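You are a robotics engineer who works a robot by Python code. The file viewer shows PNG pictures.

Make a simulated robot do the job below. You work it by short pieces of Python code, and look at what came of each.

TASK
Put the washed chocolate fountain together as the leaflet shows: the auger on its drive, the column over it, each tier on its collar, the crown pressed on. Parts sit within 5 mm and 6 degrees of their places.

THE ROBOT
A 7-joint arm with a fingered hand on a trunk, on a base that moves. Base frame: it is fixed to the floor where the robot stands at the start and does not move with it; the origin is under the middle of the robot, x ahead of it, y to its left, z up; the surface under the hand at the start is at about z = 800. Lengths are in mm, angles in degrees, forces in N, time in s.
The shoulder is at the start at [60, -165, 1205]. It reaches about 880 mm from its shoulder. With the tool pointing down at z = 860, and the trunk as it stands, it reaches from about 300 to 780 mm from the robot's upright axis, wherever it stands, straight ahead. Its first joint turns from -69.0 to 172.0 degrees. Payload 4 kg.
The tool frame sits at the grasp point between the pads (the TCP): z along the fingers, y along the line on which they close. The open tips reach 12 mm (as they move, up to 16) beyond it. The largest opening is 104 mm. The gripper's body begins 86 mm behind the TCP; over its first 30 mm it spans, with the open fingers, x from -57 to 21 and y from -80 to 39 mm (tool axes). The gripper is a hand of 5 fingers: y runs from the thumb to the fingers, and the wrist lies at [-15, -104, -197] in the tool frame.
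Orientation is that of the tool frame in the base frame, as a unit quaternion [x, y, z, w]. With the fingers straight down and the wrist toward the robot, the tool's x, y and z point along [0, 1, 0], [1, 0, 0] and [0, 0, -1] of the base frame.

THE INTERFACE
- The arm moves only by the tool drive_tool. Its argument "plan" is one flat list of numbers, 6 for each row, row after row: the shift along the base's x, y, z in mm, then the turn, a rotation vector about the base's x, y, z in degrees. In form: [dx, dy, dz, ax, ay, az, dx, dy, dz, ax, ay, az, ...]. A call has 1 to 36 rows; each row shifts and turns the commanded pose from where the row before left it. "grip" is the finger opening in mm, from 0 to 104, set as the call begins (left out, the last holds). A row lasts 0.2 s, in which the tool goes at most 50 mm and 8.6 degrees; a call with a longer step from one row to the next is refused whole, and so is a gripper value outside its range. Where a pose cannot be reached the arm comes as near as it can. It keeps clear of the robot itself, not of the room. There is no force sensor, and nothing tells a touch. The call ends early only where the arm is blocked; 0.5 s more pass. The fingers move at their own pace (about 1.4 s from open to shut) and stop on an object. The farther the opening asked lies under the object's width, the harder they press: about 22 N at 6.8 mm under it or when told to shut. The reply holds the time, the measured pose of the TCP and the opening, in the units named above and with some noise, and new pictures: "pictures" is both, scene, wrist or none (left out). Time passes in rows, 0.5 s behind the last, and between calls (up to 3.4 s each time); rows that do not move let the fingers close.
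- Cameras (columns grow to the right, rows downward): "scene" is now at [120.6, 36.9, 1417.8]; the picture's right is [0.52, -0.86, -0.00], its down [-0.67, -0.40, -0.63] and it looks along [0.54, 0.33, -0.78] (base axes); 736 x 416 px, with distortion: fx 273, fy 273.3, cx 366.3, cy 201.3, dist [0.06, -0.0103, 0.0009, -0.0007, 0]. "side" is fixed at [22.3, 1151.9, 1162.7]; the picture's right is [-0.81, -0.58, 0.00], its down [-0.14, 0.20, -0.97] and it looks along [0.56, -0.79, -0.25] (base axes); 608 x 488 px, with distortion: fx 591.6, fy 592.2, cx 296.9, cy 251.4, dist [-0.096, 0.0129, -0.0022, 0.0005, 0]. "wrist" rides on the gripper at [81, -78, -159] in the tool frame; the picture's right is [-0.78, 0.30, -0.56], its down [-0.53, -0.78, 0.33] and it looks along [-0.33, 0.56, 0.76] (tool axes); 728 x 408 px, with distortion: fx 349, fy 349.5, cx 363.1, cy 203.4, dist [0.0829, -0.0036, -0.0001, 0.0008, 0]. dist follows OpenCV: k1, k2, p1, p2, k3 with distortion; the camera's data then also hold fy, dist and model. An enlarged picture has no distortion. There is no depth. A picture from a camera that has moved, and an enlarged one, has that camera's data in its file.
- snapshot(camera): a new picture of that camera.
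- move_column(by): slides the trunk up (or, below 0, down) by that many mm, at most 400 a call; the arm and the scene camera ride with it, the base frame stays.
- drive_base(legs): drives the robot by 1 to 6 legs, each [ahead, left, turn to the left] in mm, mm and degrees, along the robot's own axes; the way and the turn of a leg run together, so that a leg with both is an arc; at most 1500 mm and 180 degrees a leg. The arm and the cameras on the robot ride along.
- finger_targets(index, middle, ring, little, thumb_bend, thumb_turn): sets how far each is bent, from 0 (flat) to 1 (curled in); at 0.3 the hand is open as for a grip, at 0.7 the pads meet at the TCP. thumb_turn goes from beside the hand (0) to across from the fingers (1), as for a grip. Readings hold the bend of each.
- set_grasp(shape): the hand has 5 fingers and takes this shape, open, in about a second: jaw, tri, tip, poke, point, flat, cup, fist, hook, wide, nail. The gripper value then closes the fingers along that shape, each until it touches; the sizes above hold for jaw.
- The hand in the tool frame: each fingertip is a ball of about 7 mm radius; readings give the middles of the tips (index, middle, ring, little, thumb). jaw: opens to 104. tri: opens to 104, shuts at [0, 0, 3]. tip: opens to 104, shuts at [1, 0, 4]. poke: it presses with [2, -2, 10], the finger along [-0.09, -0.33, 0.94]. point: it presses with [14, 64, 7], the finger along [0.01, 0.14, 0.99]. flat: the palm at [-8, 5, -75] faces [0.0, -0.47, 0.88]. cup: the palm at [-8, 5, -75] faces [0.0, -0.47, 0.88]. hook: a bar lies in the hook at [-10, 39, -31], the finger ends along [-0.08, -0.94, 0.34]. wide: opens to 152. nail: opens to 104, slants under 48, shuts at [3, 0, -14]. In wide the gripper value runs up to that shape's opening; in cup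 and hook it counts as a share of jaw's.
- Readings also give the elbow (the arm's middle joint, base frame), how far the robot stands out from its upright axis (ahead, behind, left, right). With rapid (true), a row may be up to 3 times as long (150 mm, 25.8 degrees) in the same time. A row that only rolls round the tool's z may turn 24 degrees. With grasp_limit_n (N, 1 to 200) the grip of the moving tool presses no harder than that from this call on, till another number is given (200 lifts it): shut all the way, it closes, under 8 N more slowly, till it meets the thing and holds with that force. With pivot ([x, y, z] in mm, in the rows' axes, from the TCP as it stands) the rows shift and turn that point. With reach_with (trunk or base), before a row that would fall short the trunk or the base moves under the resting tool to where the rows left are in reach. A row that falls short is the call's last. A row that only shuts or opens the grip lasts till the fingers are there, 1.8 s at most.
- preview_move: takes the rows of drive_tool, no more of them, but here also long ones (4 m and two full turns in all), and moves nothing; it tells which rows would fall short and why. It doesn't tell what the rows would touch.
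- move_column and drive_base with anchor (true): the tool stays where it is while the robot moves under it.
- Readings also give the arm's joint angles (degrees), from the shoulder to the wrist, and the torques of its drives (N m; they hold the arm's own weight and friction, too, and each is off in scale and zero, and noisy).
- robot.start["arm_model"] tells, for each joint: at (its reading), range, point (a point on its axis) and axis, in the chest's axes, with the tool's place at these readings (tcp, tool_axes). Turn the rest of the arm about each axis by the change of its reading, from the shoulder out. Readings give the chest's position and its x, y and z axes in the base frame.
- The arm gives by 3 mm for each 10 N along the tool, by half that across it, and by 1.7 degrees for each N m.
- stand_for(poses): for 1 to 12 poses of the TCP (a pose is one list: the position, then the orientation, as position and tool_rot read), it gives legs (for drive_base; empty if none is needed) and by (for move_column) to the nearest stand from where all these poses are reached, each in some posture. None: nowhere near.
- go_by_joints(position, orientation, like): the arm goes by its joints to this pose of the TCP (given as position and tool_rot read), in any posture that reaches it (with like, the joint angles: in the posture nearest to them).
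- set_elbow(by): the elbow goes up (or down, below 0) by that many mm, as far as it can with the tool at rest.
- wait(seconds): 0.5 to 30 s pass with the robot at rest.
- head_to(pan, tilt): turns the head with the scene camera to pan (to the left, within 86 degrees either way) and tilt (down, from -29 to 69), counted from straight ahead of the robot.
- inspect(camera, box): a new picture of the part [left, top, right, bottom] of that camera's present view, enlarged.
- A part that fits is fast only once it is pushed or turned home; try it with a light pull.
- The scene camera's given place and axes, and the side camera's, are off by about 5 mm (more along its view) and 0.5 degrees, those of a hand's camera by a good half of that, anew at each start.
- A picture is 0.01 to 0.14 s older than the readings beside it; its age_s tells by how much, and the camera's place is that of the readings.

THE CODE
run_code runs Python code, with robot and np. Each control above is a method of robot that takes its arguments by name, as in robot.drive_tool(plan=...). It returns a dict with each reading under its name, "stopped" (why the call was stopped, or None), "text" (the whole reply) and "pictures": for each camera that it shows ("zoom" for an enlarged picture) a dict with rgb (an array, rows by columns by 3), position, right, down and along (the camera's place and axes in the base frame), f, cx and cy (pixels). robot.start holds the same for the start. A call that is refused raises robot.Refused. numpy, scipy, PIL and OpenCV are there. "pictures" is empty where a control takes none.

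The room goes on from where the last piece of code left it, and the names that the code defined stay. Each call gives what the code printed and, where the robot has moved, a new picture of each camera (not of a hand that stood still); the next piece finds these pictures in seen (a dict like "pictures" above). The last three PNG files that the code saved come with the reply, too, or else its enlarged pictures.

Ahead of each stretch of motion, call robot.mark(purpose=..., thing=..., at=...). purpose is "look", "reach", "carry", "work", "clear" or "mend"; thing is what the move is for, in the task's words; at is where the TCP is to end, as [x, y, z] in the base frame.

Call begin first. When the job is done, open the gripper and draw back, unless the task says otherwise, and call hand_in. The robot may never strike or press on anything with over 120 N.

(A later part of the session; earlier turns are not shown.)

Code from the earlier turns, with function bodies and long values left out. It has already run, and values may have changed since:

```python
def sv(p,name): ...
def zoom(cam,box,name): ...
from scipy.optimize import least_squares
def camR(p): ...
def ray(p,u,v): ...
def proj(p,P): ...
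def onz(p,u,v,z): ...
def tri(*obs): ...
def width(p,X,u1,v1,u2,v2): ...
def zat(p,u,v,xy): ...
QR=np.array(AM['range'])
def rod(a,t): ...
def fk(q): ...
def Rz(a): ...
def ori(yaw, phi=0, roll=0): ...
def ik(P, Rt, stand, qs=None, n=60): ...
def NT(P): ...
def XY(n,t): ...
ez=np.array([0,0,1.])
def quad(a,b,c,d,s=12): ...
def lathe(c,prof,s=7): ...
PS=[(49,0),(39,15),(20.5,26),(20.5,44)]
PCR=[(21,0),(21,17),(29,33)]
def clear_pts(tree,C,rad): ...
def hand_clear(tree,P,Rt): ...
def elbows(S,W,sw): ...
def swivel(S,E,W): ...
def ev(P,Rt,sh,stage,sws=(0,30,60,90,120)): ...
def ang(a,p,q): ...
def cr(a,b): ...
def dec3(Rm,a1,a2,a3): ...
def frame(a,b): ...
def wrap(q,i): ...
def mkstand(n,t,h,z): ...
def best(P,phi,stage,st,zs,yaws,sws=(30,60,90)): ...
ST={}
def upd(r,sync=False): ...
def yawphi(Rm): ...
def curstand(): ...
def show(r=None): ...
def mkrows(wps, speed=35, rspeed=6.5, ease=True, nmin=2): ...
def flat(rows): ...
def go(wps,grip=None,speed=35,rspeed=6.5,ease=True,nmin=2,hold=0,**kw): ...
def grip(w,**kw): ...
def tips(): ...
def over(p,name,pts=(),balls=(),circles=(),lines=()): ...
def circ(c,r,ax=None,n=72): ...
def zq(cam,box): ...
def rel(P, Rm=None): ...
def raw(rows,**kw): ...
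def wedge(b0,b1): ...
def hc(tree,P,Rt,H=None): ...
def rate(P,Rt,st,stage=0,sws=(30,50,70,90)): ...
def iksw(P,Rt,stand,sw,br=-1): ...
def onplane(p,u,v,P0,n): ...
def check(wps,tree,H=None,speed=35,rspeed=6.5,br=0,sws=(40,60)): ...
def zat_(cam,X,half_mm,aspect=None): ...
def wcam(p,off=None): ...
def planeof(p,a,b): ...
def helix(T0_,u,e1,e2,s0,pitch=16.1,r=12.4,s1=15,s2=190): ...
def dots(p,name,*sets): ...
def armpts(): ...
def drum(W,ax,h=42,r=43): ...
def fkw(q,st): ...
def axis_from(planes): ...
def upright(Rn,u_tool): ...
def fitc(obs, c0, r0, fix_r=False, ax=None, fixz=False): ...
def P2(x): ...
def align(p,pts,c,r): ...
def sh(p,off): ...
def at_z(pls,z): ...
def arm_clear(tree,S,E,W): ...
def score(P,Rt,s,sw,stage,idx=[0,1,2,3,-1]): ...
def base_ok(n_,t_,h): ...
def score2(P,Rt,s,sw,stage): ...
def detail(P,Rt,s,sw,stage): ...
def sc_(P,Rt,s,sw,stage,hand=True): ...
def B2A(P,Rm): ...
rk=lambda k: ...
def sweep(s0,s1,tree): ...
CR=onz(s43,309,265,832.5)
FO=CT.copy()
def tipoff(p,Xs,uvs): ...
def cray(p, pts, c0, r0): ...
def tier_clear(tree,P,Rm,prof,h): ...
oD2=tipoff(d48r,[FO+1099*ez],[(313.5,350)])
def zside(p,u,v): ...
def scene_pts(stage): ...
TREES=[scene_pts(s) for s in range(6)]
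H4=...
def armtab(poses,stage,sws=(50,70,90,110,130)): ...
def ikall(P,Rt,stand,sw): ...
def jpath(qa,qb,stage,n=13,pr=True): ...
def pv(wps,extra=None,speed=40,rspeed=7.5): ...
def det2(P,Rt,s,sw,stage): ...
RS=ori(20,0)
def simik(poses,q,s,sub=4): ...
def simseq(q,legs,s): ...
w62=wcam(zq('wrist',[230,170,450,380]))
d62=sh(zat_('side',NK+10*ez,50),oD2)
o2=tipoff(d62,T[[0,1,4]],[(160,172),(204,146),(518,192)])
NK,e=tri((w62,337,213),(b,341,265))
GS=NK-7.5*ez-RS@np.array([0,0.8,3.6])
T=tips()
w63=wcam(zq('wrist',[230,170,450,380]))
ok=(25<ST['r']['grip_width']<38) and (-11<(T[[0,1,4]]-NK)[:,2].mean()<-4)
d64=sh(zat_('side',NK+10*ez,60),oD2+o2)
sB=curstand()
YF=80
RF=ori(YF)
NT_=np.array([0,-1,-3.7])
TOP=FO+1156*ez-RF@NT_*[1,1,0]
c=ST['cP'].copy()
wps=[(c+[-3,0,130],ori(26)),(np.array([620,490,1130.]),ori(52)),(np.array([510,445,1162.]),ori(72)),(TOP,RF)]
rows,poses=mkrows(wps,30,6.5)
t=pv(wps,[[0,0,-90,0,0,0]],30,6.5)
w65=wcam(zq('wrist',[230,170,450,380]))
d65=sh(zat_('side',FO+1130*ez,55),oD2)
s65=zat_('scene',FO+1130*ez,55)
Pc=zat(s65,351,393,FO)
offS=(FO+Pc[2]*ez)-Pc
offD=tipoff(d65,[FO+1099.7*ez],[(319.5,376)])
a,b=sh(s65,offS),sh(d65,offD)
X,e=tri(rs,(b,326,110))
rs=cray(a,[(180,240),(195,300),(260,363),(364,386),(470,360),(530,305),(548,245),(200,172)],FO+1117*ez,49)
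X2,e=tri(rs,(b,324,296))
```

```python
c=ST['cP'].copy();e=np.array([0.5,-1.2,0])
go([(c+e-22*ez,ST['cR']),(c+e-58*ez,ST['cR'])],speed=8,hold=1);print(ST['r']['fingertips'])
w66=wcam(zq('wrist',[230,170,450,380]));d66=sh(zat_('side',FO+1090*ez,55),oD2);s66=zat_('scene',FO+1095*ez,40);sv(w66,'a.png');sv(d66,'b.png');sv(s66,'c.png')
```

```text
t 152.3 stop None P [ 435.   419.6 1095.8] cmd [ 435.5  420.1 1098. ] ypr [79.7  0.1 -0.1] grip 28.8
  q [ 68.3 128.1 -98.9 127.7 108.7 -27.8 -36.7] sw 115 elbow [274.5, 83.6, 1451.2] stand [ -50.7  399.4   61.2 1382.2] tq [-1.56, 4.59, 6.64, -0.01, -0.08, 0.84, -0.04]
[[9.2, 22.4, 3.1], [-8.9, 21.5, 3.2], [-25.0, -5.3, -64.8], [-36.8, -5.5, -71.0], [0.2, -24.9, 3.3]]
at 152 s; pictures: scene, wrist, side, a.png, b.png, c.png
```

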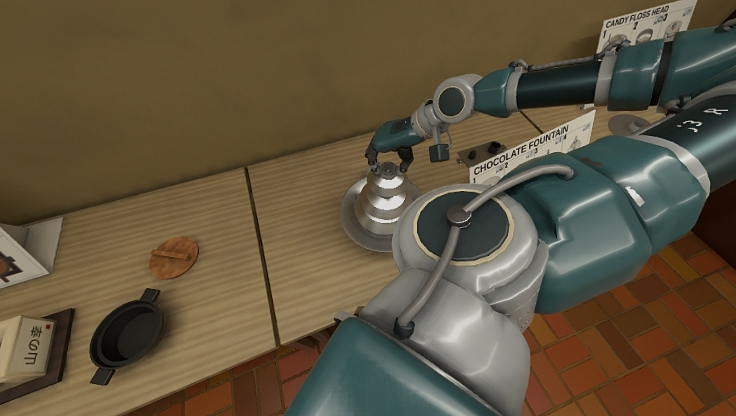

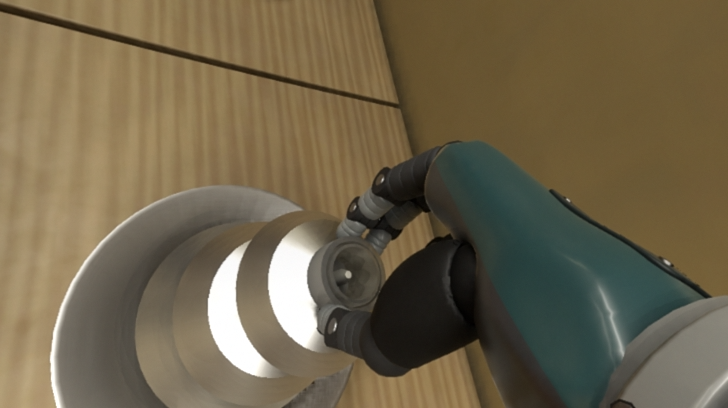

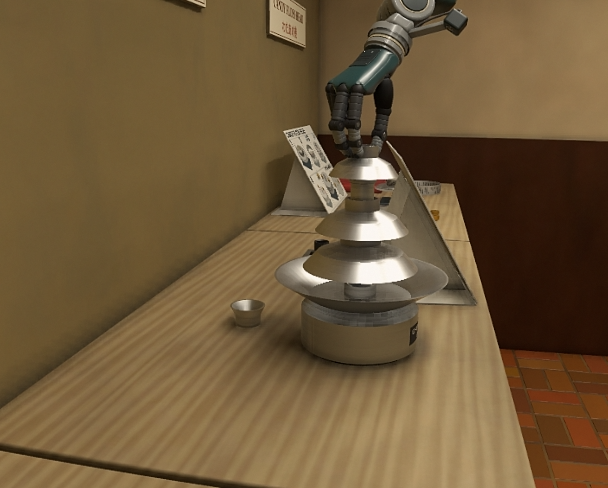

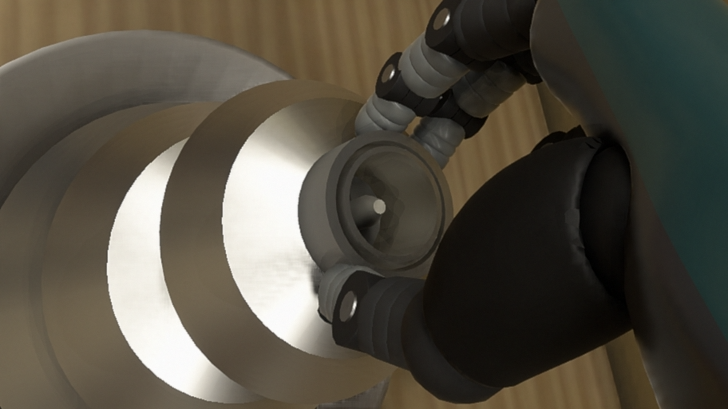

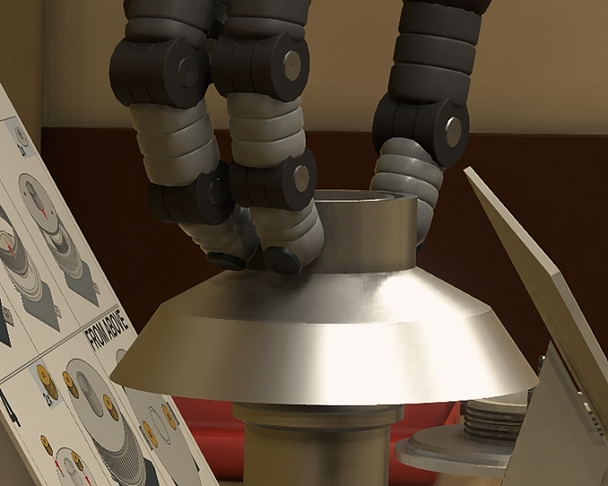

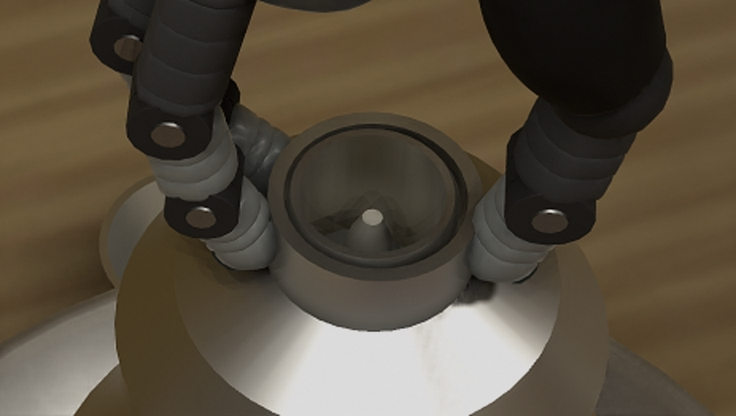

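```python
import inspect as _i
show()
print(ST['cP'],ST['P'])
print(tips())
```

```text
t 152.3 stop None P [ 435.   419.6 1095.8] cmd [ 435.5  420.1 1098. ] ypr [79.7  0.1 -0.1] grip 28.8
  q [ 68.3 128.1 -98.9 127.7 108.7 -27.8 -36.7] sw 115 elbow [274.5, 83.6, 1451.2] stand [ -50.7  399.4   61.2 1382.2] tq [-1.56, 4.59, 6.64, -0.01, -0.08, 0.84, -0.04]
[ 435.5  420.1 1098. ] [ 435.   419.6 1095.8]
[[ 430.   443.3 1092.8]
 [ 447.6  439.2 1092.6]
 [ 458.8  409.8 1160.5]
 [ 470.3  407.4 1166.7]
 [ 430.3  395.1 1092.5]]
at 152 s; pictures: none, as the robot has not moved
```

```python
robot.mark(purpose="carry",thing="small tier onto its collar",at=[435,420,1066])
r=go([(np.array([435.5,420.1,1067.3]),ST['cR'])],speed=6,hold=1)
p=zat_('side',[434.8,420.3,1060],70)
q=sh(p,oD2)
over(q,'a.png',circles=[([434.8,420.3,1071],17),([434.8,420.3,1099.7],14)])
p=zat_('scene',[434.8,420.3,1060],90);sv(p,'b.png')
```

```text
t 154.1 stop None P [ 435.   420.9 1067.9] cmd [ 435.5  420.1 1067.3] ypr [79.7  0.1 -0.2] grip 29.1
  q [  69.   125.1 -104.3  125.8  106.3  -23.7  -37.1] sw 118 elbow [287.8, 89.5, 1441.3] stand [ -52.4  399.5   61.2 1380.7] tq [-2.02, 2.64, 5.49, 0.36, -0.17, 0.54, -0.08]
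at 154 s; pictures: scene, wrist, side, a.png, b.png
```

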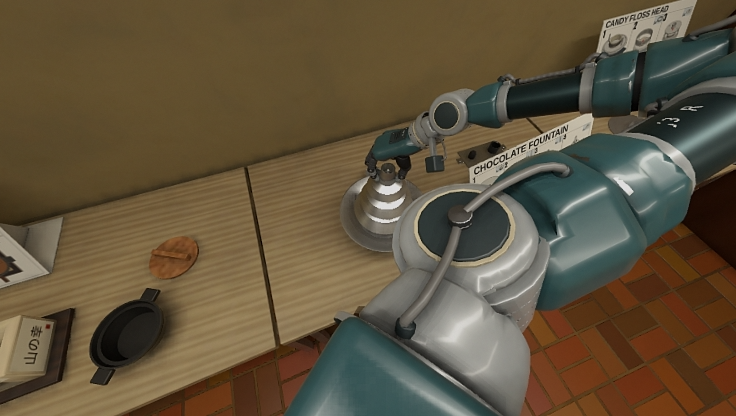

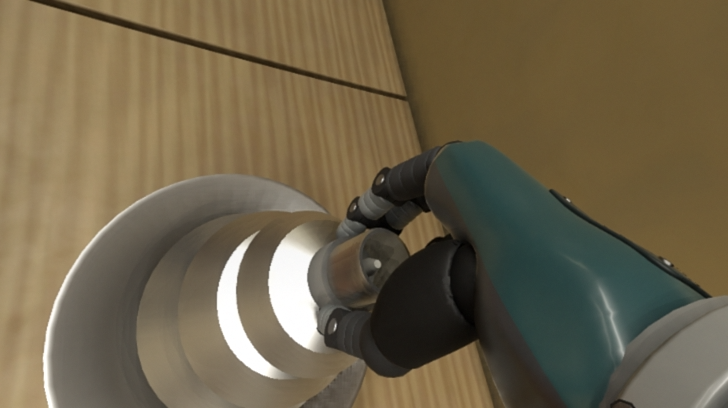

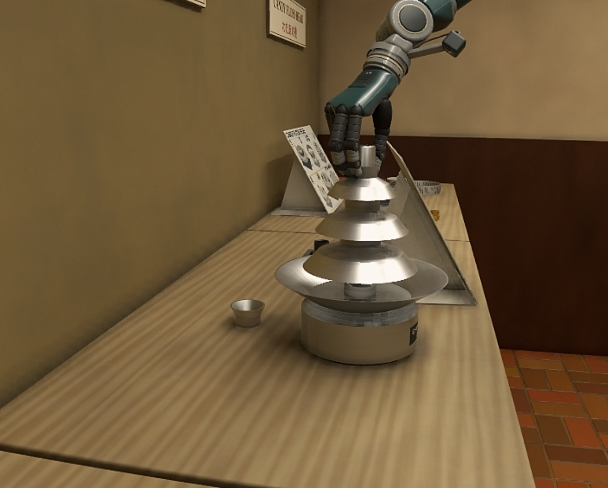

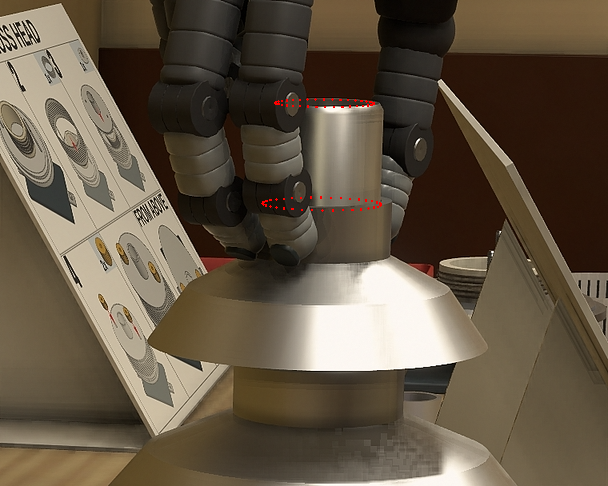

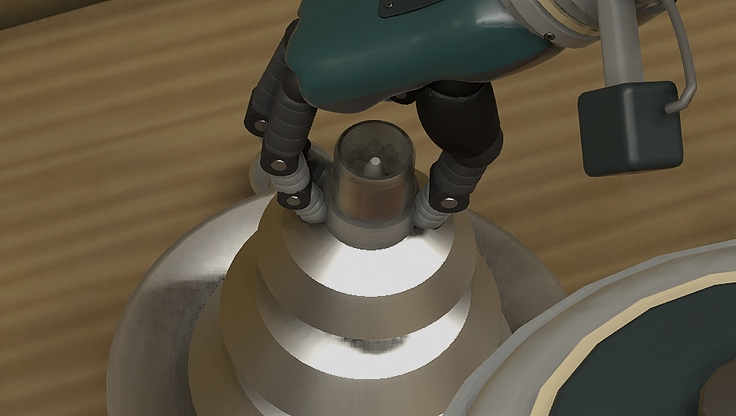

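```python
p=zq('side',[197,272,298,353]);sv(p,'a.png')
print(CR,PCR if not hasattr(PCR,'shape') else PCR.shape)
print(robot.start['pictures'].keys())
import os;print([f for f in os.listdir('.') if f.endswith('png')])
```

```text
[629.4 457.5   0. ] [(21, 0), (21, 17), (29, 33)]
dict_keys(['scene', 'wrist', 'side'])
['a.png', 'c.png', 'b.png']
at 154 s; pictures: a.png
```

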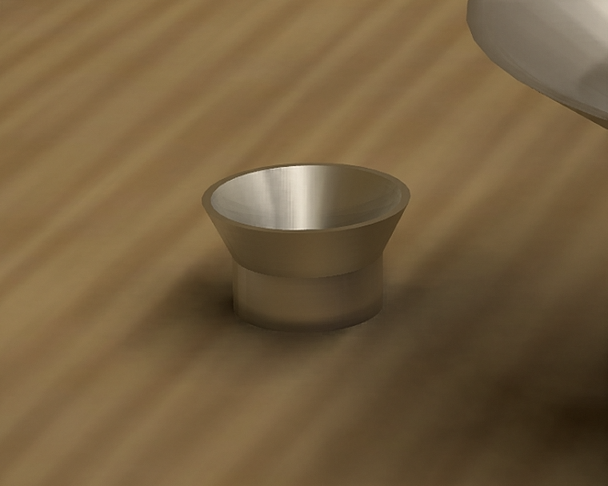

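```python
s=curstand();q=np.array(ST['r']['joints']) if 'joints' in ST['r'] else None
print([k for k in ST['r'].keys()])
print(QR)
print(H4.shape)
for yaw in (70,75,80,85,90,95,100):
    P=np.array([627.5,457,825.]);Rm=ori(yaw)
    print(yaw,'hand %3d'%hc(TREES[5],P,Rm,H4).min(),[det2(P,Rm,s,sw,5) for sw in (70,90,110,130,150)])
```

```text
['stopped', 'text', 'time', 'position', 'tool_rot', 'grip_width', 'shape', 'bend', 'fingertips', 'joint angles', 'joint torques', 'elbow', "joints allow a turn about the tool's z of", 'trunk travel left (down, up)', 'robot x, y, heading', 'stands out', 'chest position', 'chest axes', 'head pan, tilt', 'pictures']
[[ -66.  170.]
 [ -23.  147.]
 [-147.  147.]
 [   2.  144.]
 [-164.  164.]
 [-115.  115.]
 [-172.  172.]]
(20, 4)
70 hand  -1 ['a 33 j4: 51', 'a 38 j4: 51', 'a 56 j4: 51', 'a 75 j4: 51', 'a 77 j3: 34']
75 hand   3 ['a 35 j4: 48', 'a 41 j4: 48', 'a 58 j4: 48', 'a 78 j4: 48', 'a 82 j3: 35']
80 hand   9 ['a 39 j4: 44', 'a 46 j4: 44', 'a 61 j4: 44', 'a 81 j4: 44', 'a 84 j3: 36']
85 hand  17 ['a 43 j4: 40', 'a 50 j4: 40', 'a 66 j4: 40', 'a 84 j4: 40', 'a 82 j3: 37']
90 hand  26 ['a 49 j4: 36', 'a 55 j4: 36', 'a 70 j4: 36', 'a 78 j4: 36', 'a 77 j4: 36']
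95 hand  35 ['a 50 j4: 31', 'a 60 j4: 31', 'a 67 j4: 31', 'a 70 j4: 31', 'a 70 j4: 31']
100 hand  45 ['     -     ', '     -     ', '     -     ', '     -     ', '     -     ']
at 154 s; pictures: none, as the robot has not moved
```

```python
q=np.array(ST['r']['joint angles'])
def legs_for(yaw,py=85,roll=0,phi=0):
    Rc=ori(yaw,phi,roll);Rp=ori(py)
    C=np.array([627.5,457,827.])
    return [('up',[(np.array([435.5,420.1,1135]),ori(80)),(np.array([520,437,1140.]),ori(83)),(np.array([620,457,1050.]),Rc),(C+[0,0,75],Rc)],5),
      ('dn',[(C,Rc)],5),
      ('back',[(C+[0,0,75],Rc),(np.array([620,457,1060.]),Rc),(np.array([530,440,1160.]),Rp),(np.array([435.5,420.1,1150]),Rp)],5),
      ('set',[(np.array([435.5,420.1,1105]),Rp)],5)]
for yaw in (80,85,90):
    res,qe=simseq(q,legs_for(yaw),s);print(yaw,res,qe.round())
# detail
save=(ST['cP'].copy(),ST['cR'].copy());qq=q.copy()
for nm,wps,stg in legs_for(85):
    rows,poses=mkrows(wps,35,7);o=simik(poses,qq,s,3);qq=o[-1][0]
    for (P,Rm),x in zip(poses,o): print(nm,P.round(),x[0].round(),int(x[1]),'hand',int(hc(TREES[5],P,Rm,H4).min()),'arm',int(arm_clear(TREES[5],*fkw(x[0],s)[2][[1,3,5]])))
    ST['cP'],ST['cR']=poses[-1]
ST['cP'],ST['cR']=save
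```

```text
80 ['up sw141 q2=82 j5:-21 a120', 'dn sw152 q2=69 j5:-41 a86', 'back sw102 q2=131 j5:-39 a92', 'set sw106 q2=128 j2:16 a175'] [  78.  129. -101.  126.  109.  -39.  -42.]
85 ['up sw141 q2=80 j5:-20 a127', 'dn sw152 q2=68 j5:-38 a87', 'back sw102 q2=131 j5:-36 a93', 'set sw106 q2=128 j2:16 a175'] [  78.  129. -101.  126.  110.  -38.  -42.]
90 ['up sw141 q2=79 j5:-18 a129', 'dn sw152 q2=66 j5:-35 a84', 'back sw102 q2=131 j5:-33 a93', 'set sw106 q2=128 j2:16 a175'] [  78.  129. -101.  126.  110.  -38.  -42.]
up [ 436.  420. 1079.] [  69.  126. -102.  126.  108.  -26.  -37.] 116 hand 5 arm 152
up [ 436.  420. 1102.] [ 69. 128. -98. 128. 109. -30. -37.] 113 hand 24 arm 172
up [ 436.  420. 1136.] [ 70. 131. -92. 129. 112. -36. -36.] 109 hand 38 arm 204
up [ 470.  427. 1139.] [ 71. 127. -90. 122. 115. -39. -39.] 107 hand 41 arm 206
up [ 503.  434. 1140.] [ 73. 122. -90. 115. 118. -43. -43.] 105 hand 58 arm 211
up [ 537.  440. 1137.] [ 74. 117. -90. 107. 120. -46. -46.] 104 hand 82 arm 216
up [ 567.  447. 1122.] [ 75. 112. -92. 100. 122. -46. -51.] 104 hand 105 arm 213
up [ 592.  452. 1099.] [ 76. 107. -95.  93. 125. -46. -56.] 106 hand 117 arm 207
up [ 612.  456. 1072.] [  77.  103. -100.   86.  130.  -44.  -62.] 109 hand 123 arm 198
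up [ 621.  457. 1039.] [  78.   99. -106.   81.  136.  -41.  -69.] 113 hand 110 arm 183
up [ 624.  457. 1005.] [  77.   95. -112.   77.  145.  -38.  -77.] 119 hand 87 arm 167
up [626. 457. 971.] [  76.   91. -118.   73.  156.  -35.  -87.] 126 hand 70 arm 153
up [627. 457. 936.] [  71.   86. -121.   68.  171.  -33.  -98.] 134 hand 58 arm 141
up [627. 457. 913.] [  67.   83. -121.   64.  180.  -34. -105.] 139 hand 52 arm 131
up [628. 457. 902.] [  64.   81. -121.   62.  184.  -34. -109.] 141 hand 46 arm 127
dn [628. 457. 894.] [  62.   80. -121.   61.  187.  -34. -111.] 142 hand 41 arm 122
dn [628. 457. 877.] [  58.   77. -120.   58.  192.  -35. -114.] 145 hand 34 arm 115
dn [628. 457. 852.] [  52.   73. -118.   52.  198.  -37. -118.] 149 hand 32 arm 101
dn [628. 457. 835.] [  49.   70. -117.   48.  201.  -39. -120.] 151 hand 22 arm 91
dn [628. 457. 827.] [  47.   68. -116.   45.  202.  -39. -121.] 152 hand 18 arm 87
back [628. 457. 838.] [  49.   70. -117.   48.  200.  -38. -120.] 151 hand 24 arm 93
back [628. 457. 861.] [  54.   74. -119.   54.  196.  -36. -117.] 148 hand 32 arm 107
back [628. 457. 895.] [  63.   80. -121.   61.  187.  -34. -111.] 142 hand 42 arm 123
back [627. 457. 929.] [  71.   85. -123.   67.  174.  -33. -101.] 136 hand 56 arm 137
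back [626. 457. 962.] [  77.   90. -121.   72.  160.  -34.  -90.] 128 hand 68 arm 150
back [625. 457. 996.] [  80.   95. -117.   76.  147.  -37.  -79.] 120 hand 82 arm 163
back [ 623.  457. 1030.] [  81.   98. -111.   80.  137.  -41.  -70.] 114 hand 103 arm 179
back [ 619.  457. 1064.] [  82.  101. -105.   83.  130.  -45.  -64.] 108 hand 128 arm 198
back [ 607.  455. 1095.] [ 81. 105. -99.  88. 125. -48. -58.] 104 hand 128 arm 212
back [ 588.  451. 1123.] [ 81. 109. -95.  94. 121. -50. -53.] 101 hand 126 arm 224
back [ 564.  447. 1146.] [ 81. 113. -91. 101. 119. -52. -48.] 99 hand 110 arm 234
back [ 534.  441. 1160.] [ 80. 118. -89. 108. 117. -52. -44.] 98 hand 92 arm 236
back [ 501.  434. 1160.] [ 79. 122. -89. 115. 116. -50. -42.] 99 hand 70 arm 229
back [ 468.  427. 1157.] [ 79. 127. -90. 121. 115. -48. -40.] 100 hand 56 arm 223
back [ 446.  422. 1153.] [ 78. 130. -91. 125. 113. -46. -40.] 101 hand 50 arm 219
back [ 436.  420. 1150.] [ 78. 131. -92. 127. 113. -45. -39.] 102 hand 49 arm 217
set [ 436.  420. 1142.] [ 78. 131. -93. 127. 112. -44. -40.] 102 hand 43 arm 210
set [ 436.  420. 1128.] [ 78. 130. -96. 127. 111. -42. -41.] 104 hand 33 arm 196
set [ 436.  420. 1112.] [ 78. 129. -99. 126. 110. -40. -41.] 105 hand 26 arm 182
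set [ 436.  420. 1105.] [  78.  129. -101.  126.  110.  -38.  -42.] 106 hand 24 arm 175
at 154 s; pictures: none, as the robot has not moved
```

```python
np.set_printoptions(suppress=True,linewidth=200)
for yaw in (85,90):
    L=legs_for(yaw);wps=L[0][1]+L[1][1]
    rows,poses=mkrows(wps,40,7.5)
    print(yaw,len(rows),robot.preview_move(plan=flat(rows))['text'][:600])
for z in (1000,900,827):
  for sw in (70,80,90,100,110,120,130):
    r=iksw(np.array([627.5,457,z]),ori(88),s,sw,-1)
    print(z,sw,r[0].round(),int(arm_clear(TREES[5],*r[2:])),r[3].round())
```

```text
85 16 every row is in reach
fingertips at the last pose, as now bent (base frame): [[621.0, 480.0, 822.0], [639.0, 478.0, 822.0], [652.0, 450.0, 891.0], [664.0, 448.0, 897.0], [625.0, 432.0, 823.0]]
90 16 every row is in reach
fingertips at the last pose, as now bent (base frame): [[619.0, 479.0, 822.0], [637.0, 479.0, 822.0], [653.0, 452.0, 891.0], [665.0, 451.0, 897.0], [628.0, 432.0, 823.0]]
1000 70 [-20.  61.  27.  73.  95. -67. -63.] 105 [ 362.  192. 1227.]
1000 80 [-26.  66.  24.  73. 103. -61. -64.] 123 [ 372.  184. 1256.]
1000 90 [-32.  71.  22.  73. 113. -55. -66.] 142 [ 383.  181. 1285.]
1000 100 [-40.  77.  21.  73. 123. -49. -70.] 156 [ 393.  183. 1315.]
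1000 110 [-52.  82.  25.  73. 134. -44. -75.] 169 [ 403.  191. 1343.]
1000 120 [  90.   93. -125.   73.  147.  -41.  -82.] 171 [ 413.  204. 1370.]
1000 130 [ -4.  94. -40.  73. 162. -38. -91.] 172 [ 423.  222. 1395.]
900 70 [ -9.  55.  13.  59.  96. -60. -75.] 57 [ 359.  226. 1190.]
900 80 [-11.  60.   6.  59. 105. -55. -76.] 67 [ 370.  219. 1212.]
900 90 [-11.  65.  -3.  59. 115. -51. -78.] 79 [ 382.  217. 1234.]
900 100 [ -9.  69. -13.  59. 126. -46. -82.] 91 [ 394.  218. 1256.]
900 110 [ -4.  74. -27.  59. 138. -43. -87.] 103 [ 406.  224. 1277.]
900 120 [  8.  78. -47.  59. 151. -40. -93.] 114 [ 418.  235. 1297.]
900 130 [  29.   80.  -77.   59.  166.  -38. -100.] 124 [ 428.  249. 1316.]
827 70 [  3.  51.   1.  41. 101. -57. -89.] 46 [ 365.  272. 1170.]
827 80 [  3.  54.  -8.  41. 111. -54. -90.] 48 [ 374.  267. 1183.]
827 90 [  5.  58. -19.  41. 121. -51. -92.] 53 [ 383.  265. 1197.]
827 100 [  8.  61. -31.  41. 132. -48. -95.] 60 [ 392.  266. 1211.]
827 110 [ 12.  63. -44.  41. 144. -45. -99.] 69 [ 402.  270. 1224.]
827 120 [  18.   66.  -59.   41.  157.  -43. -103.] 78 [ 411.  277. 1237.]
827 130 [  26.   67.  -75.   41.  170.  -42. -108.] 83 [ 419.  286. 1248.]
at 154 s; pictures: scene, wrist, side
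```

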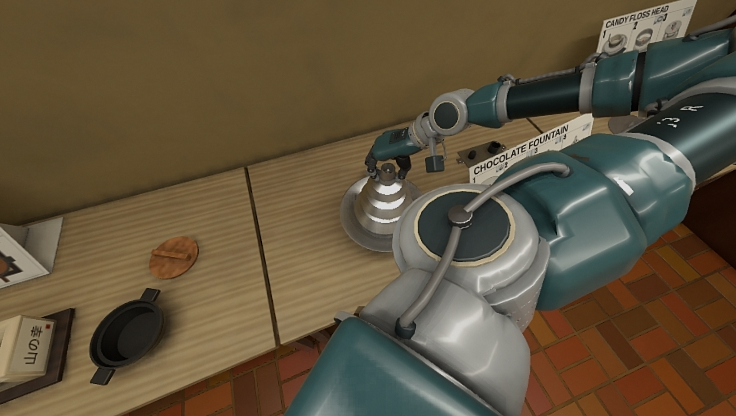

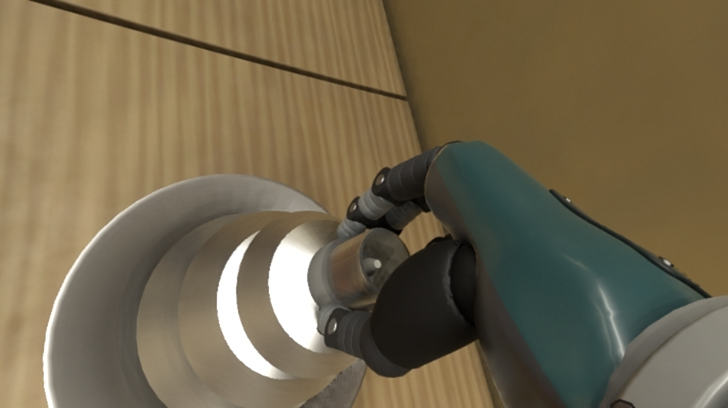

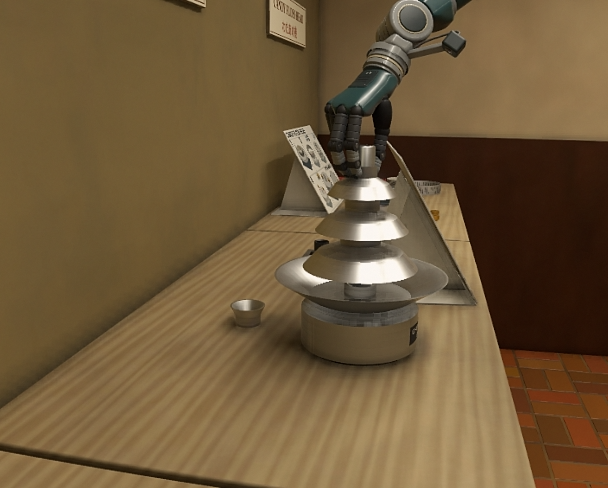

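```python
robot.mark(purpose="clear",thing="small tier",at=[435,420,1135])
r=grip(76)
robot.mark(purpose="reach",thing="crown",at=[628,457,826])
Rc=ori(88)
r=go([(np.array([435.5,420.1,1133]),ori(80)),(np.array([520,437,1142.]),ori(83)),(np.array([620,457,1050.]),Rc),(np.array([628,457,885.]),Rc)],speed=36,hold=1)
print(tips())
p=zat_('side',[628,457,845],70);sv(p,'a.png');pS=p
p=zq('wrist',[200,150,480,400]);pW=wcam(p)
over(pW,'b.png',circles=[([629.4,457.5,832.5],28.8),([629.4,457.5,800],20.8)],balls=[tips()[i] for i in (0,1,4)])
over(pS,'a.png',circles=[([629.4,457.5,832.5],28.8),([629.4,457.5,800],20.8)],balls=[tips()[i] for i in (0,1,4)])
```

```text
t 155.8 stop None P [ 435.   420.4 1064.5] cmd [ 435.5  420.1 1067.3] ypr [79.7  0.2 -0.1] grip 77.6
  q [  68.9  124.9 -104.6  125.7  106.1  -23.4  -37. ] sw 118 elbow [289.7, 88.7, 1441.5] stand [ -52.3  398.8   61.2 1382.4] tq [-0.71, 4.15, 6.76, 0.23, -0.05, 0.9, -0.14]
  tips [[8.5, 44.0, 4.1], [-8.5, 45.1, 4.3], [-25.3, -6.5, -55.2], [-37.0, -8.0, -62.7], [-0.5, -46.0, 3.0]] [0.41, 0.41, 0.95, 0.97, 0.4, 0.99]
t 160.9 stop None P [626.6 458.5 883.4] cmd [628. 457. 885.] ypr [87.7  0.2  0.1] grip 77.7
  q [  24.5   78.6  -71.9   58.1  164.9  -37.2 -101. ] sw 129 elbow [425.5, 252.2, 1306.3] stand [ -50.6  400.2   61.2 1381.1] tq [6.75, 15.21, 6.13, -2.01, 0.24, 0.2, -0.16]
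[[618.9 504.9 879.3]
 [636.9 503.2 879. ]
 [651.8 451.1 938.5]
 [662.7 449.6 944.5]
 [625.2 412.5 880.5]]
at 161 s; pictures: scene, wrist, side, b.png, a.png
```

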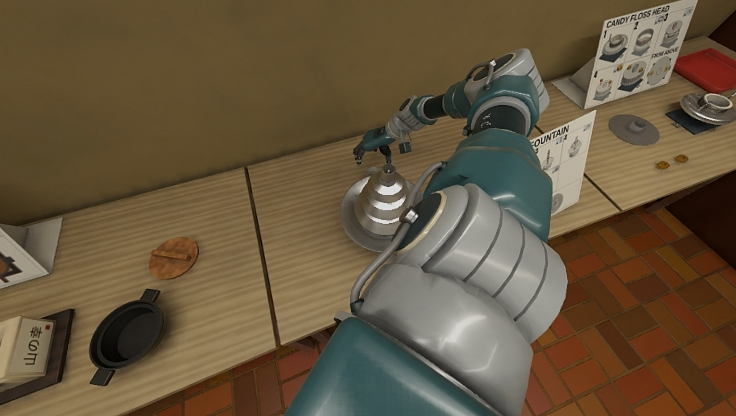

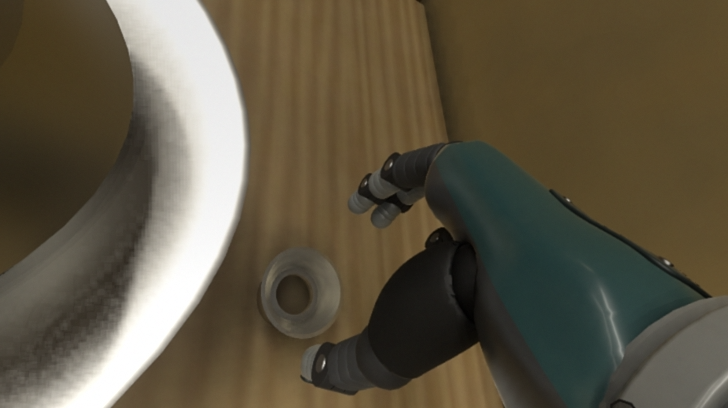

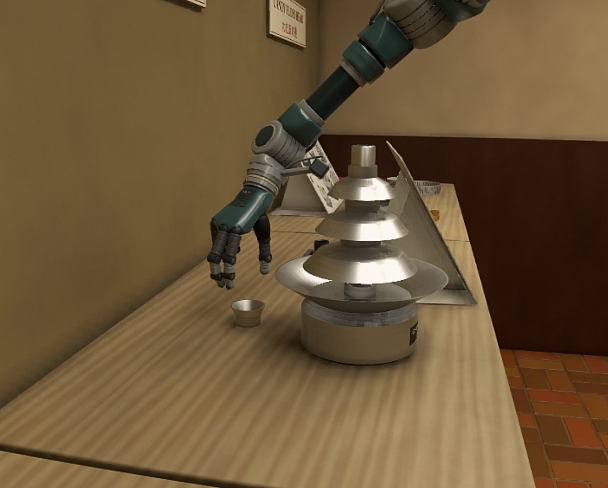

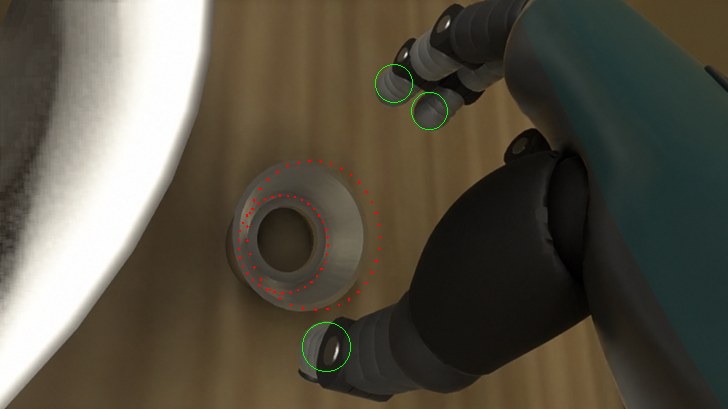

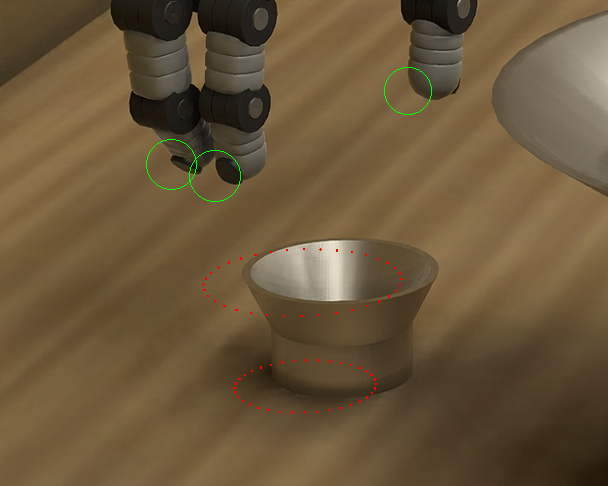

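```python
p=zq('wrist',[225,235,375,350]);pW2=wcam(p);sv(pW2,'a.png');print(p['rgb'].shape)
T=tips()
off=tipoff(pS,[T[0],T[1],T[4]],[(240,161),(194,150),(435,74)]);print(off)
pS2=sh(pS,off)
rs=cray(pS2,[(242,273),(439,267),(341,238),(341,303),(280,297),(400,243)],[625,457,832.5],28.8)
print(onz(pS2,rs[1],rs[2],832.5))
rw=cray(pW,[(233,228),(293,161),(364,245),(305,311)],[625,457,832.5],28.8)
print(onz(pW,rw[1],rw[2],832.5),tri([rs,rw]))
```

```text
(409, 728, 3)
[ 4.6  5.6 -4. ]
   r 28.54 rms 0.5
[624.5 457.1 832.5]
   r 28.41 rms 1.1
Traceback (most recent call last):
  File "code127", line 8, in <module>
    print(onz(pW,rw[1],rw[2],832.5),tri([rs,rw]))
                                    ~~~^^^^^^^^^
  File "code4", line 27, in tri
    for p,u,v in obs:
        ^^^^^
ValueError: not enough values to unpack (expected 3, got 2)
at 161 s; pictures: a.png
```

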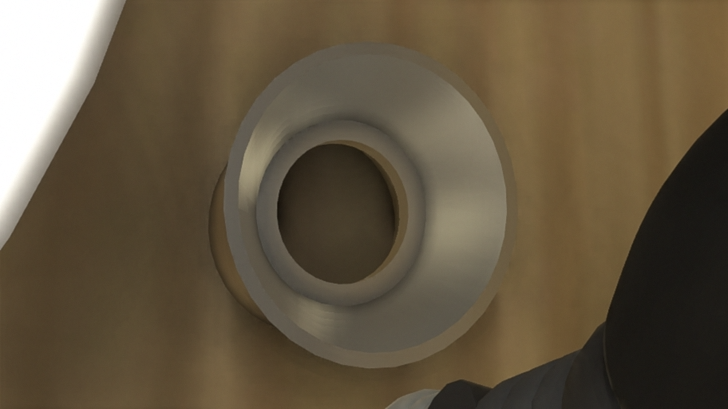

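```python
rw=cray(pW2,[(224,205),(240,127),(300,62),(365,42),(440,60),(490,115),(517,210),(497,292),(440,351),(380,368),(300,347),(245,285)],[625,457,832.5],28.8)
print(onz(pW2,rw[1],rw[2],832.5))
print(tri(rs,rw))
c=onz(pW2,rw[1],rw[2],832.5)
# ledge top ring (outer edge), hole
for nm,pts in (('ledge outer',[(257,210),(335,120),(425,215),(345,306),(280,143),(405,272)]),('hole top',[(277,210),(335,140),(408,215),(345,284)])):
    for z in (815,817,819):
        rr=cray(pW2,pts,[c[0],c[1],z],16);print(nm,z,onz(pW2,rr[1],rr[2],z))
```

```text
r 28.88 rms 1.0
[624.3 455.2 832.5]
(array([625.1, 455.7, 831.7]), [0.5, 0.5])
   r 17.35 rms 1.3
ledge outer 815 [624.5 455.5 815. ]
   r 17.24 rms 1.3
ledge outer 817 [623.8 454.9 817. ]
   r 17.13 rms 1.3
ledge outer 819 [623.2 454.3 819. ]
   r 13.44 rms 0.2
hole top 815 [624.8 455.5 815. ]
   r 13.35 rms 0.2
hole top 817 [624.1 454.9 817. ]
   r 13.27 rms 0.2
hole top 819 [623.4 454.3 819. ]
at 161 s; pictures: none, as the robot has not moved
```

```python
CR2=np.array([624.7,455.7,832.2])
tgt=np.array([624.7,454.4,825.])
P1,_=rel(tgt)
print(pv([(P1+[0,0,30],Rc),(P1,Rc)]))
r=go([(P1+[0,0,28],Rc),(P1,Rc)],speed=16,hold=1)
print(tips())
p=zat_('side',[624,457,830],60);pS=sh(p,off)
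over(pS,'a.png',circles=[(CR2,28.8)],balls=[tips()[i] for i in (0,1,4)])
p=zq('wrist',[230,170,450,380]);pW=wcam(p)
over(pW,'b.png',circles=[(CR2,28.8)],balls=[tips()[i] for i in (0,1,4)])
```

```text
(4, 'every row is in reach')
t 162.4 stop None P [626.4 453.2 824.9] cmd [626.1 452.9 826.6] ypr [87.7  0.2  0.1] grip 77.7
  q [  15.4   66.8  -56.9   43.3  157.1  -42.3 -103.5] sw 121 elbow [407.7, 270.1, 1239.1] stand [ -50.6  400.4   61.2 1381.4] tq [7.46, 16.15, 5.18, -1.38, 0.24, 0.2, -0.07]
[[618.7 499.6 820.8]
 [636.7 497.9 820.5]
 [651.6 445.8 880. ]
 [662.5 444.3 886. ]
 [625.  407.2 822. ]]
at 162 s; pictures: scene, wrist, side, a.png, b.png
```

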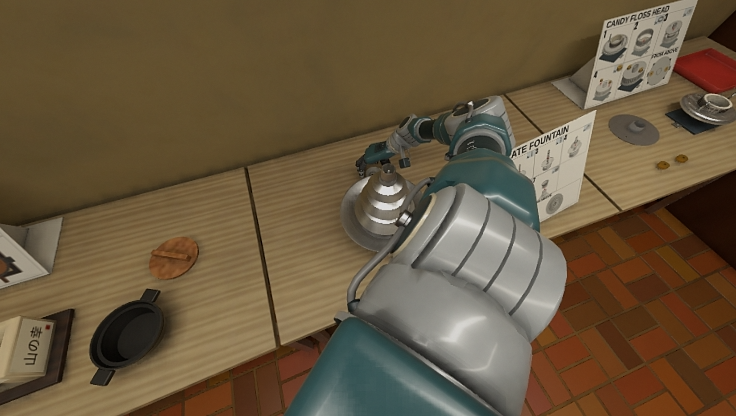

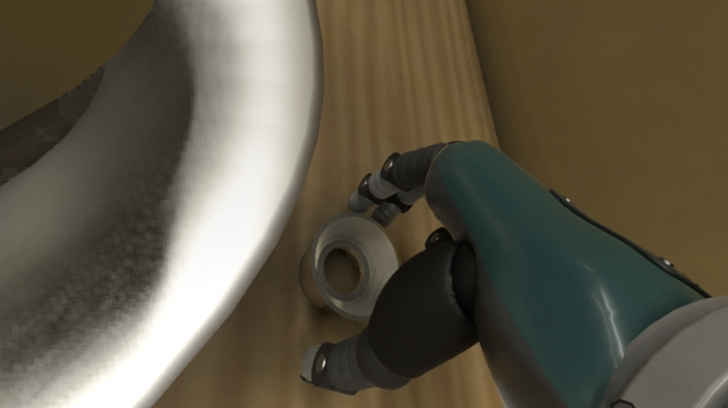

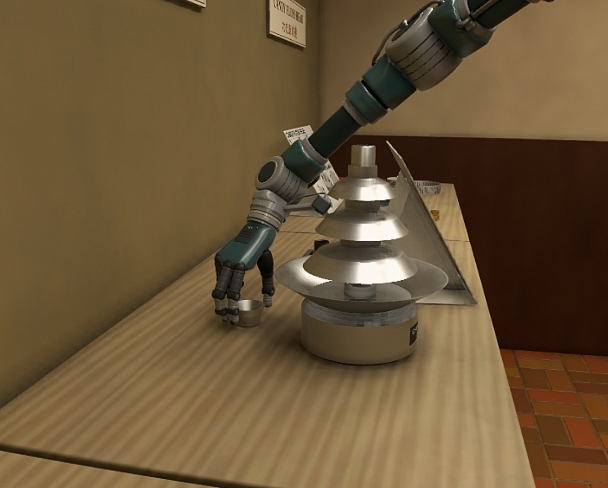

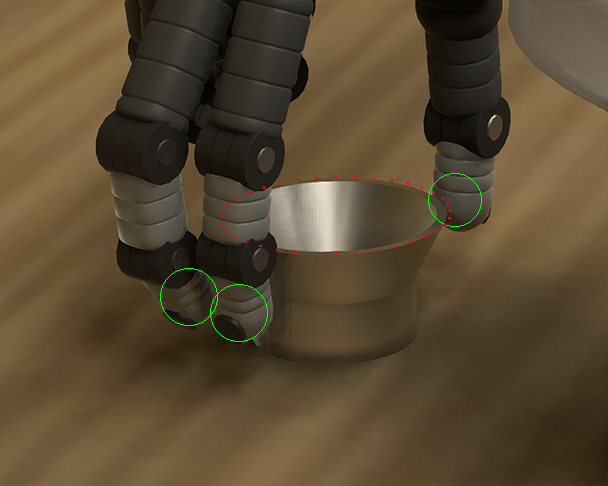

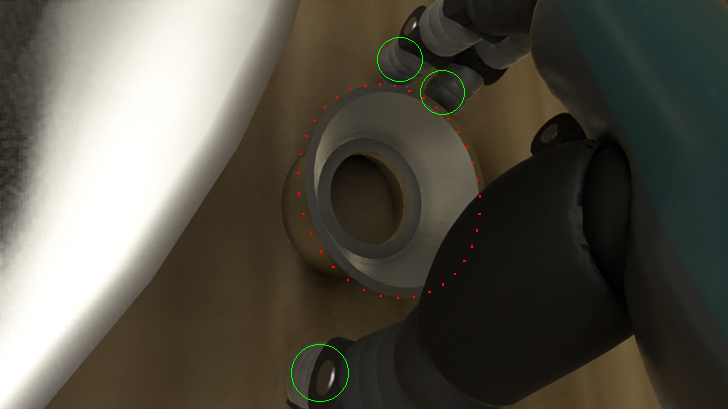

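```python
r=grip(0)
print(tips())
p=zat_('side',[624,457,830],60);pS=sh(p,off)
over(pS,'a.png',circles=[(CR2,28.8)],balls=[tips()[i] for i in (0,1,4)])
p=zq('wrist',[230,170,450,380]);pW=wcam(p)
over(pW,'b.png',circles=[(CR2,28.8)],balls=[tips()[i] for i in (0,1,4)])
```

```text
t 164.4 stop None P [626.4 453.4 825.2] cmd [626.1 452.9 826.6] ypr [87.8  0.2  0. ] grip 38.1
  q [  15.4   66.9  -56.9   43.5  157.2  -42.2 -103.5] sw 121 elbow [410.8, 271.9, 1240.8] stand [ -50.6  400.3   61.2 1381.4] tq [6.89, 15.54, 5.33, -1.7, 0.3, 0.14, -0.1]
  tips [[9.1, 24.8, 4.2], [-9.9, 22.5, 2.4], [-25.7, -7.2, -57.9], [-36.0, -8.1, -63.5], [1.2, -26.1, 2.6]] [0.56, 0.59, 0.97, 0.98, 0.54, 1.0]
[[618.2 478.5 821. ]
 [637.1 475.5 822.8]
 [652.  445.2 883. ]
 [662.3 443.9 888.6]
 [624.2 427.4 822.6]]
at 164 s; pictures: scene, wrist, side, a.png, b.png
```

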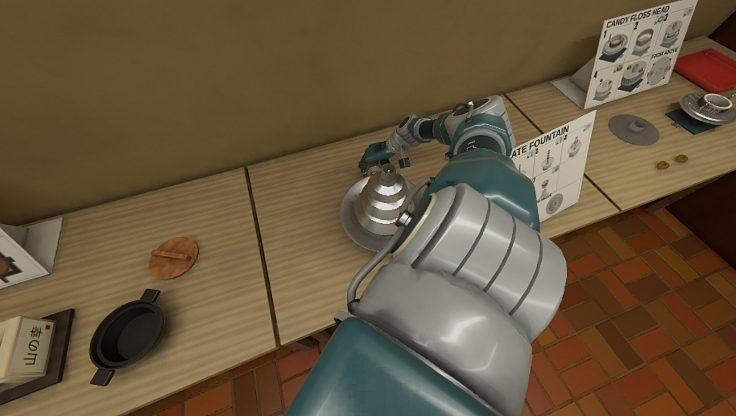

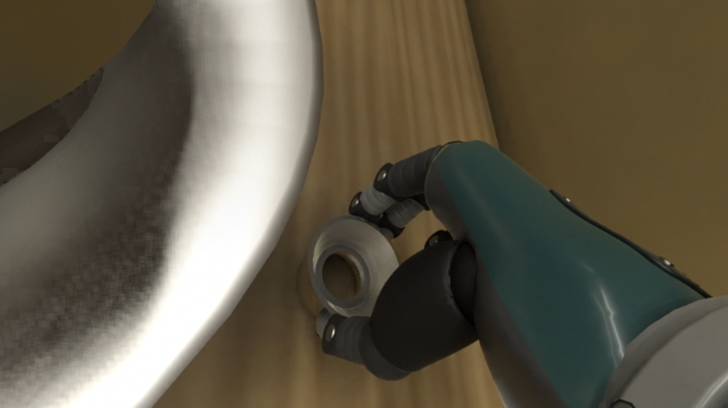

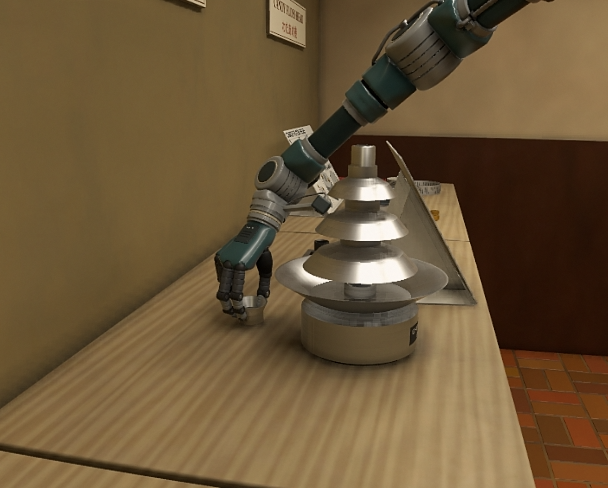

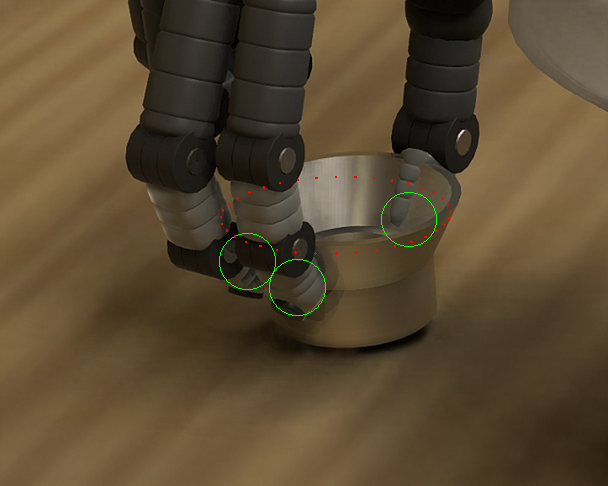

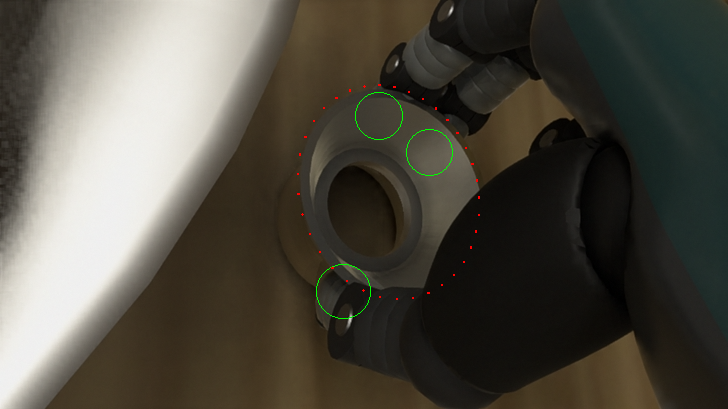

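```python
p=zat_('side',[624,455,822],34);pS=sh(p,off);sv(pS,'a.png')
p=zq('wrist',[285,205,420,330]);pW=wcam(p);sv(pW,'b.png')
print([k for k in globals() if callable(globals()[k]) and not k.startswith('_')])
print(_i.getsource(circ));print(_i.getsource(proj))
```

```text
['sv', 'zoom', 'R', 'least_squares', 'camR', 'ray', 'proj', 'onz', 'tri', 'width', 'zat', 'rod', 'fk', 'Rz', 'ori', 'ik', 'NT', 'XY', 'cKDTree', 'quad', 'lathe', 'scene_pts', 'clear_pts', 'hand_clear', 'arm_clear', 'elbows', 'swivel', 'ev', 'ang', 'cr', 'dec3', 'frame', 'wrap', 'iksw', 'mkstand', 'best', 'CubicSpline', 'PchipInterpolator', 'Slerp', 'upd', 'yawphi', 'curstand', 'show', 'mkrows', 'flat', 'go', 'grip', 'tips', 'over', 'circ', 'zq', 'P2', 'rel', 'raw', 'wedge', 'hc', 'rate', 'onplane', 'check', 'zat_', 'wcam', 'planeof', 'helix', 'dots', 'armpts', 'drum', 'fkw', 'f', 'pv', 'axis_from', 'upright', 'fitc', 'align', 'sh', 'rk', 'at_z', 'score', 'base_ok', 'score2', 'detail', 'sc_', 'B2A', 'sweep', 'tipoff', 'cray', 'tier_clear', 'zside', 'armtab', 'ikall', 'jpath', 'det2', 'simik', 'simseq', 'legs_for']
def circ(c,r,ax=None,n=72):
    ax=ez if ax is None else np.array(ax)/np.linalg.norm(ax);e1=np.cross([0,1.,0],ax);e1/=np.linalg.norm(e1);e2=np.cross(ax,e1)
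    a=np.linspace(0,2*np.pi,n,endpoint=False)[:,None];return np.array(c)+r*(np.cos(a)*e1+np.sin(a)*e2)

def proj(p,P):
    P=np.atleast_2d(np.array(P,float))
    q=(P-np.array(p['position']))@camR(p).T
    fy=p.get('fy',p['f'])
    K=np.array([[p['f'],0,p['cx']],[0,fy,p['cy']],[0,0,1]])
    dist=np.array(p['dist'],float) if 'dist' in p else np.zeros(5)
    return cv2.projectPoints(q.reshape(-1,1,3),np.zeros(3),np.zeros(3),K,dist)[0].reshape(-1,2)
at 164 s; pictures: a.png, b.png
```

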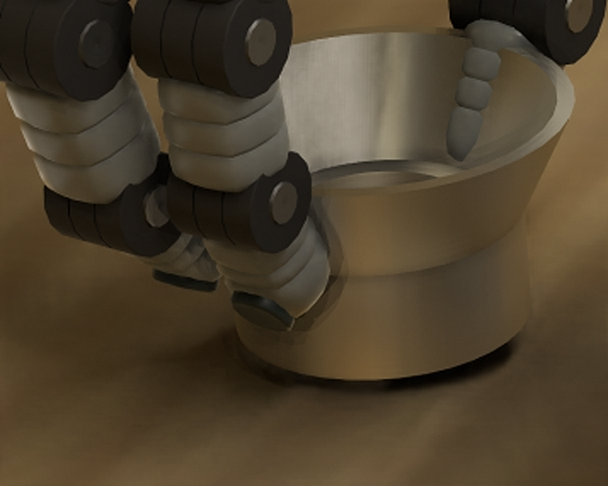

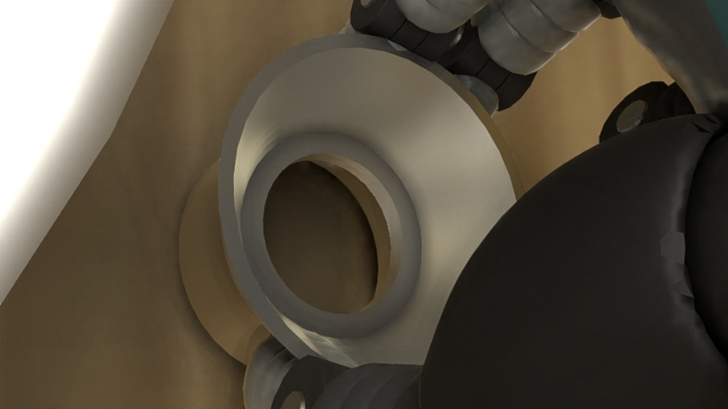

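```python
CC={'rim':(28.8,32.3),'bot':(20.85,0),'crease':(20.85,16.8),'hole':(13.4,16.3),'ledge':(17.3,16.3)}
def cfit(obs,x0,free_off=()):
    def pose(x):
        a=np.array([x[3],x[4],1.]);return np.array(x[:3]),a/np.linalg.norm(a)
    def res(x):
        b,a=pose(x);out=[]
        for j,(p,d) in enumerate(obs):
            if j in free_off:
                k=5+2*list(free_off).index(j);p=sh(p,x[k]*p['right']+x[k+1]*p['down'])
            sc=((b-p['position'])@p['along'])/p['f']
            for nm,pts in d.items():
                rr,h=CC[nm];uv=proj(p,circ(b+a*h,rr,a,720))
                for w in pts:
                    dd=np.linalg.norm(uv-w,axis=1);i=dd.argmin();t=uv[(i+1)%720]-uv[i-1];t/=np.linalg.norm(t);e=np.array(w)-uv[i];out.append((t[0]*e[1]-t[1]*e[0])*sc)
        for k in range(5,len(x)): out.append(0.05*x[k])
        return np.array(out)
    x0=np.r_[x0,np.zeros(2*len(free_off))];st=np.r_[.05,.05,.05,.002,.002,np.full(2*len(free_off),.05)]
    s_=least_squares(res,x0,method='lm',jac=lambda x:np.array([(res(x+d)-res(x-d))/(2*d.sum()) for d in np.diag(st)]).T)
    b,a=pose(s_.x);print('  bottom',b.round(1),'tilt deg',np.degrees(a[:2]).round(1),'rms %.2f'%np.sqrt(np.mean(s_.fun**2)),'off',s_.x[5:].round(1));return b,a
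dS={'rim':[(575,98),(560,130),(500,167),(420,187),(340,194),(300,39),(360,31),(420,29),(560,68)],'bot':[(240,340),(275,368),(340,380),(400,376),(460,362),(510,338),(531,305)],'crease':[(345,278),(400,274),(470,254),(515,225)]}
dW={'rim':[(219,200),(228,125),(255,77),(300,44),(345,35),(440,68),(490,120),(516,195),(235,275),(270,330)],'hole':[(263,225),(285,168),(320,153),(375,180),(402,245),(385,297),(345,314),(290,287)],'ledge':[(241,215),(270,150),(318,131),(390,165),(421,245),(400,310),(345,338),(275,300)],'bot':[(179,245),(190,198),(215,163),(195,310),(235,357)]}
x0=[624,452,804,0,0.1]
cfit([(pS,dS)],x0);cfit([(pW,dW)],x0)
b,a=cfit([(pS,dS),(pW,dW)],x0,free_off=(0,))
bT=ST['R'].T@(b-ST['P']);aT=ST['R'].T@a;print(bT,aT)
over(pS,'a.png',circles=[(b+a*h,rr,a) for rr,h in CC.values()])
over(pW,'b.png',circles=[(b+a*h,rr,a) for rr,h in CC.values()])
```

```text
bottom [633.  439.  798.8] tilt deg [-1.   5.1] rms 0.33 off []
  bottom [625.6 450.9 804.2] tilt deg [-2.  4.] rms 0.32 off []
  bottom [625.3 450.7 804.5] tilt deg [-1.5  4.1] rms 0.38 off [-1.1 -0.6]
[ 0.9 -2.8 20.7] [ 0.   0.1 -1. ]
at 164 s; pictures: a.png, b.png
```

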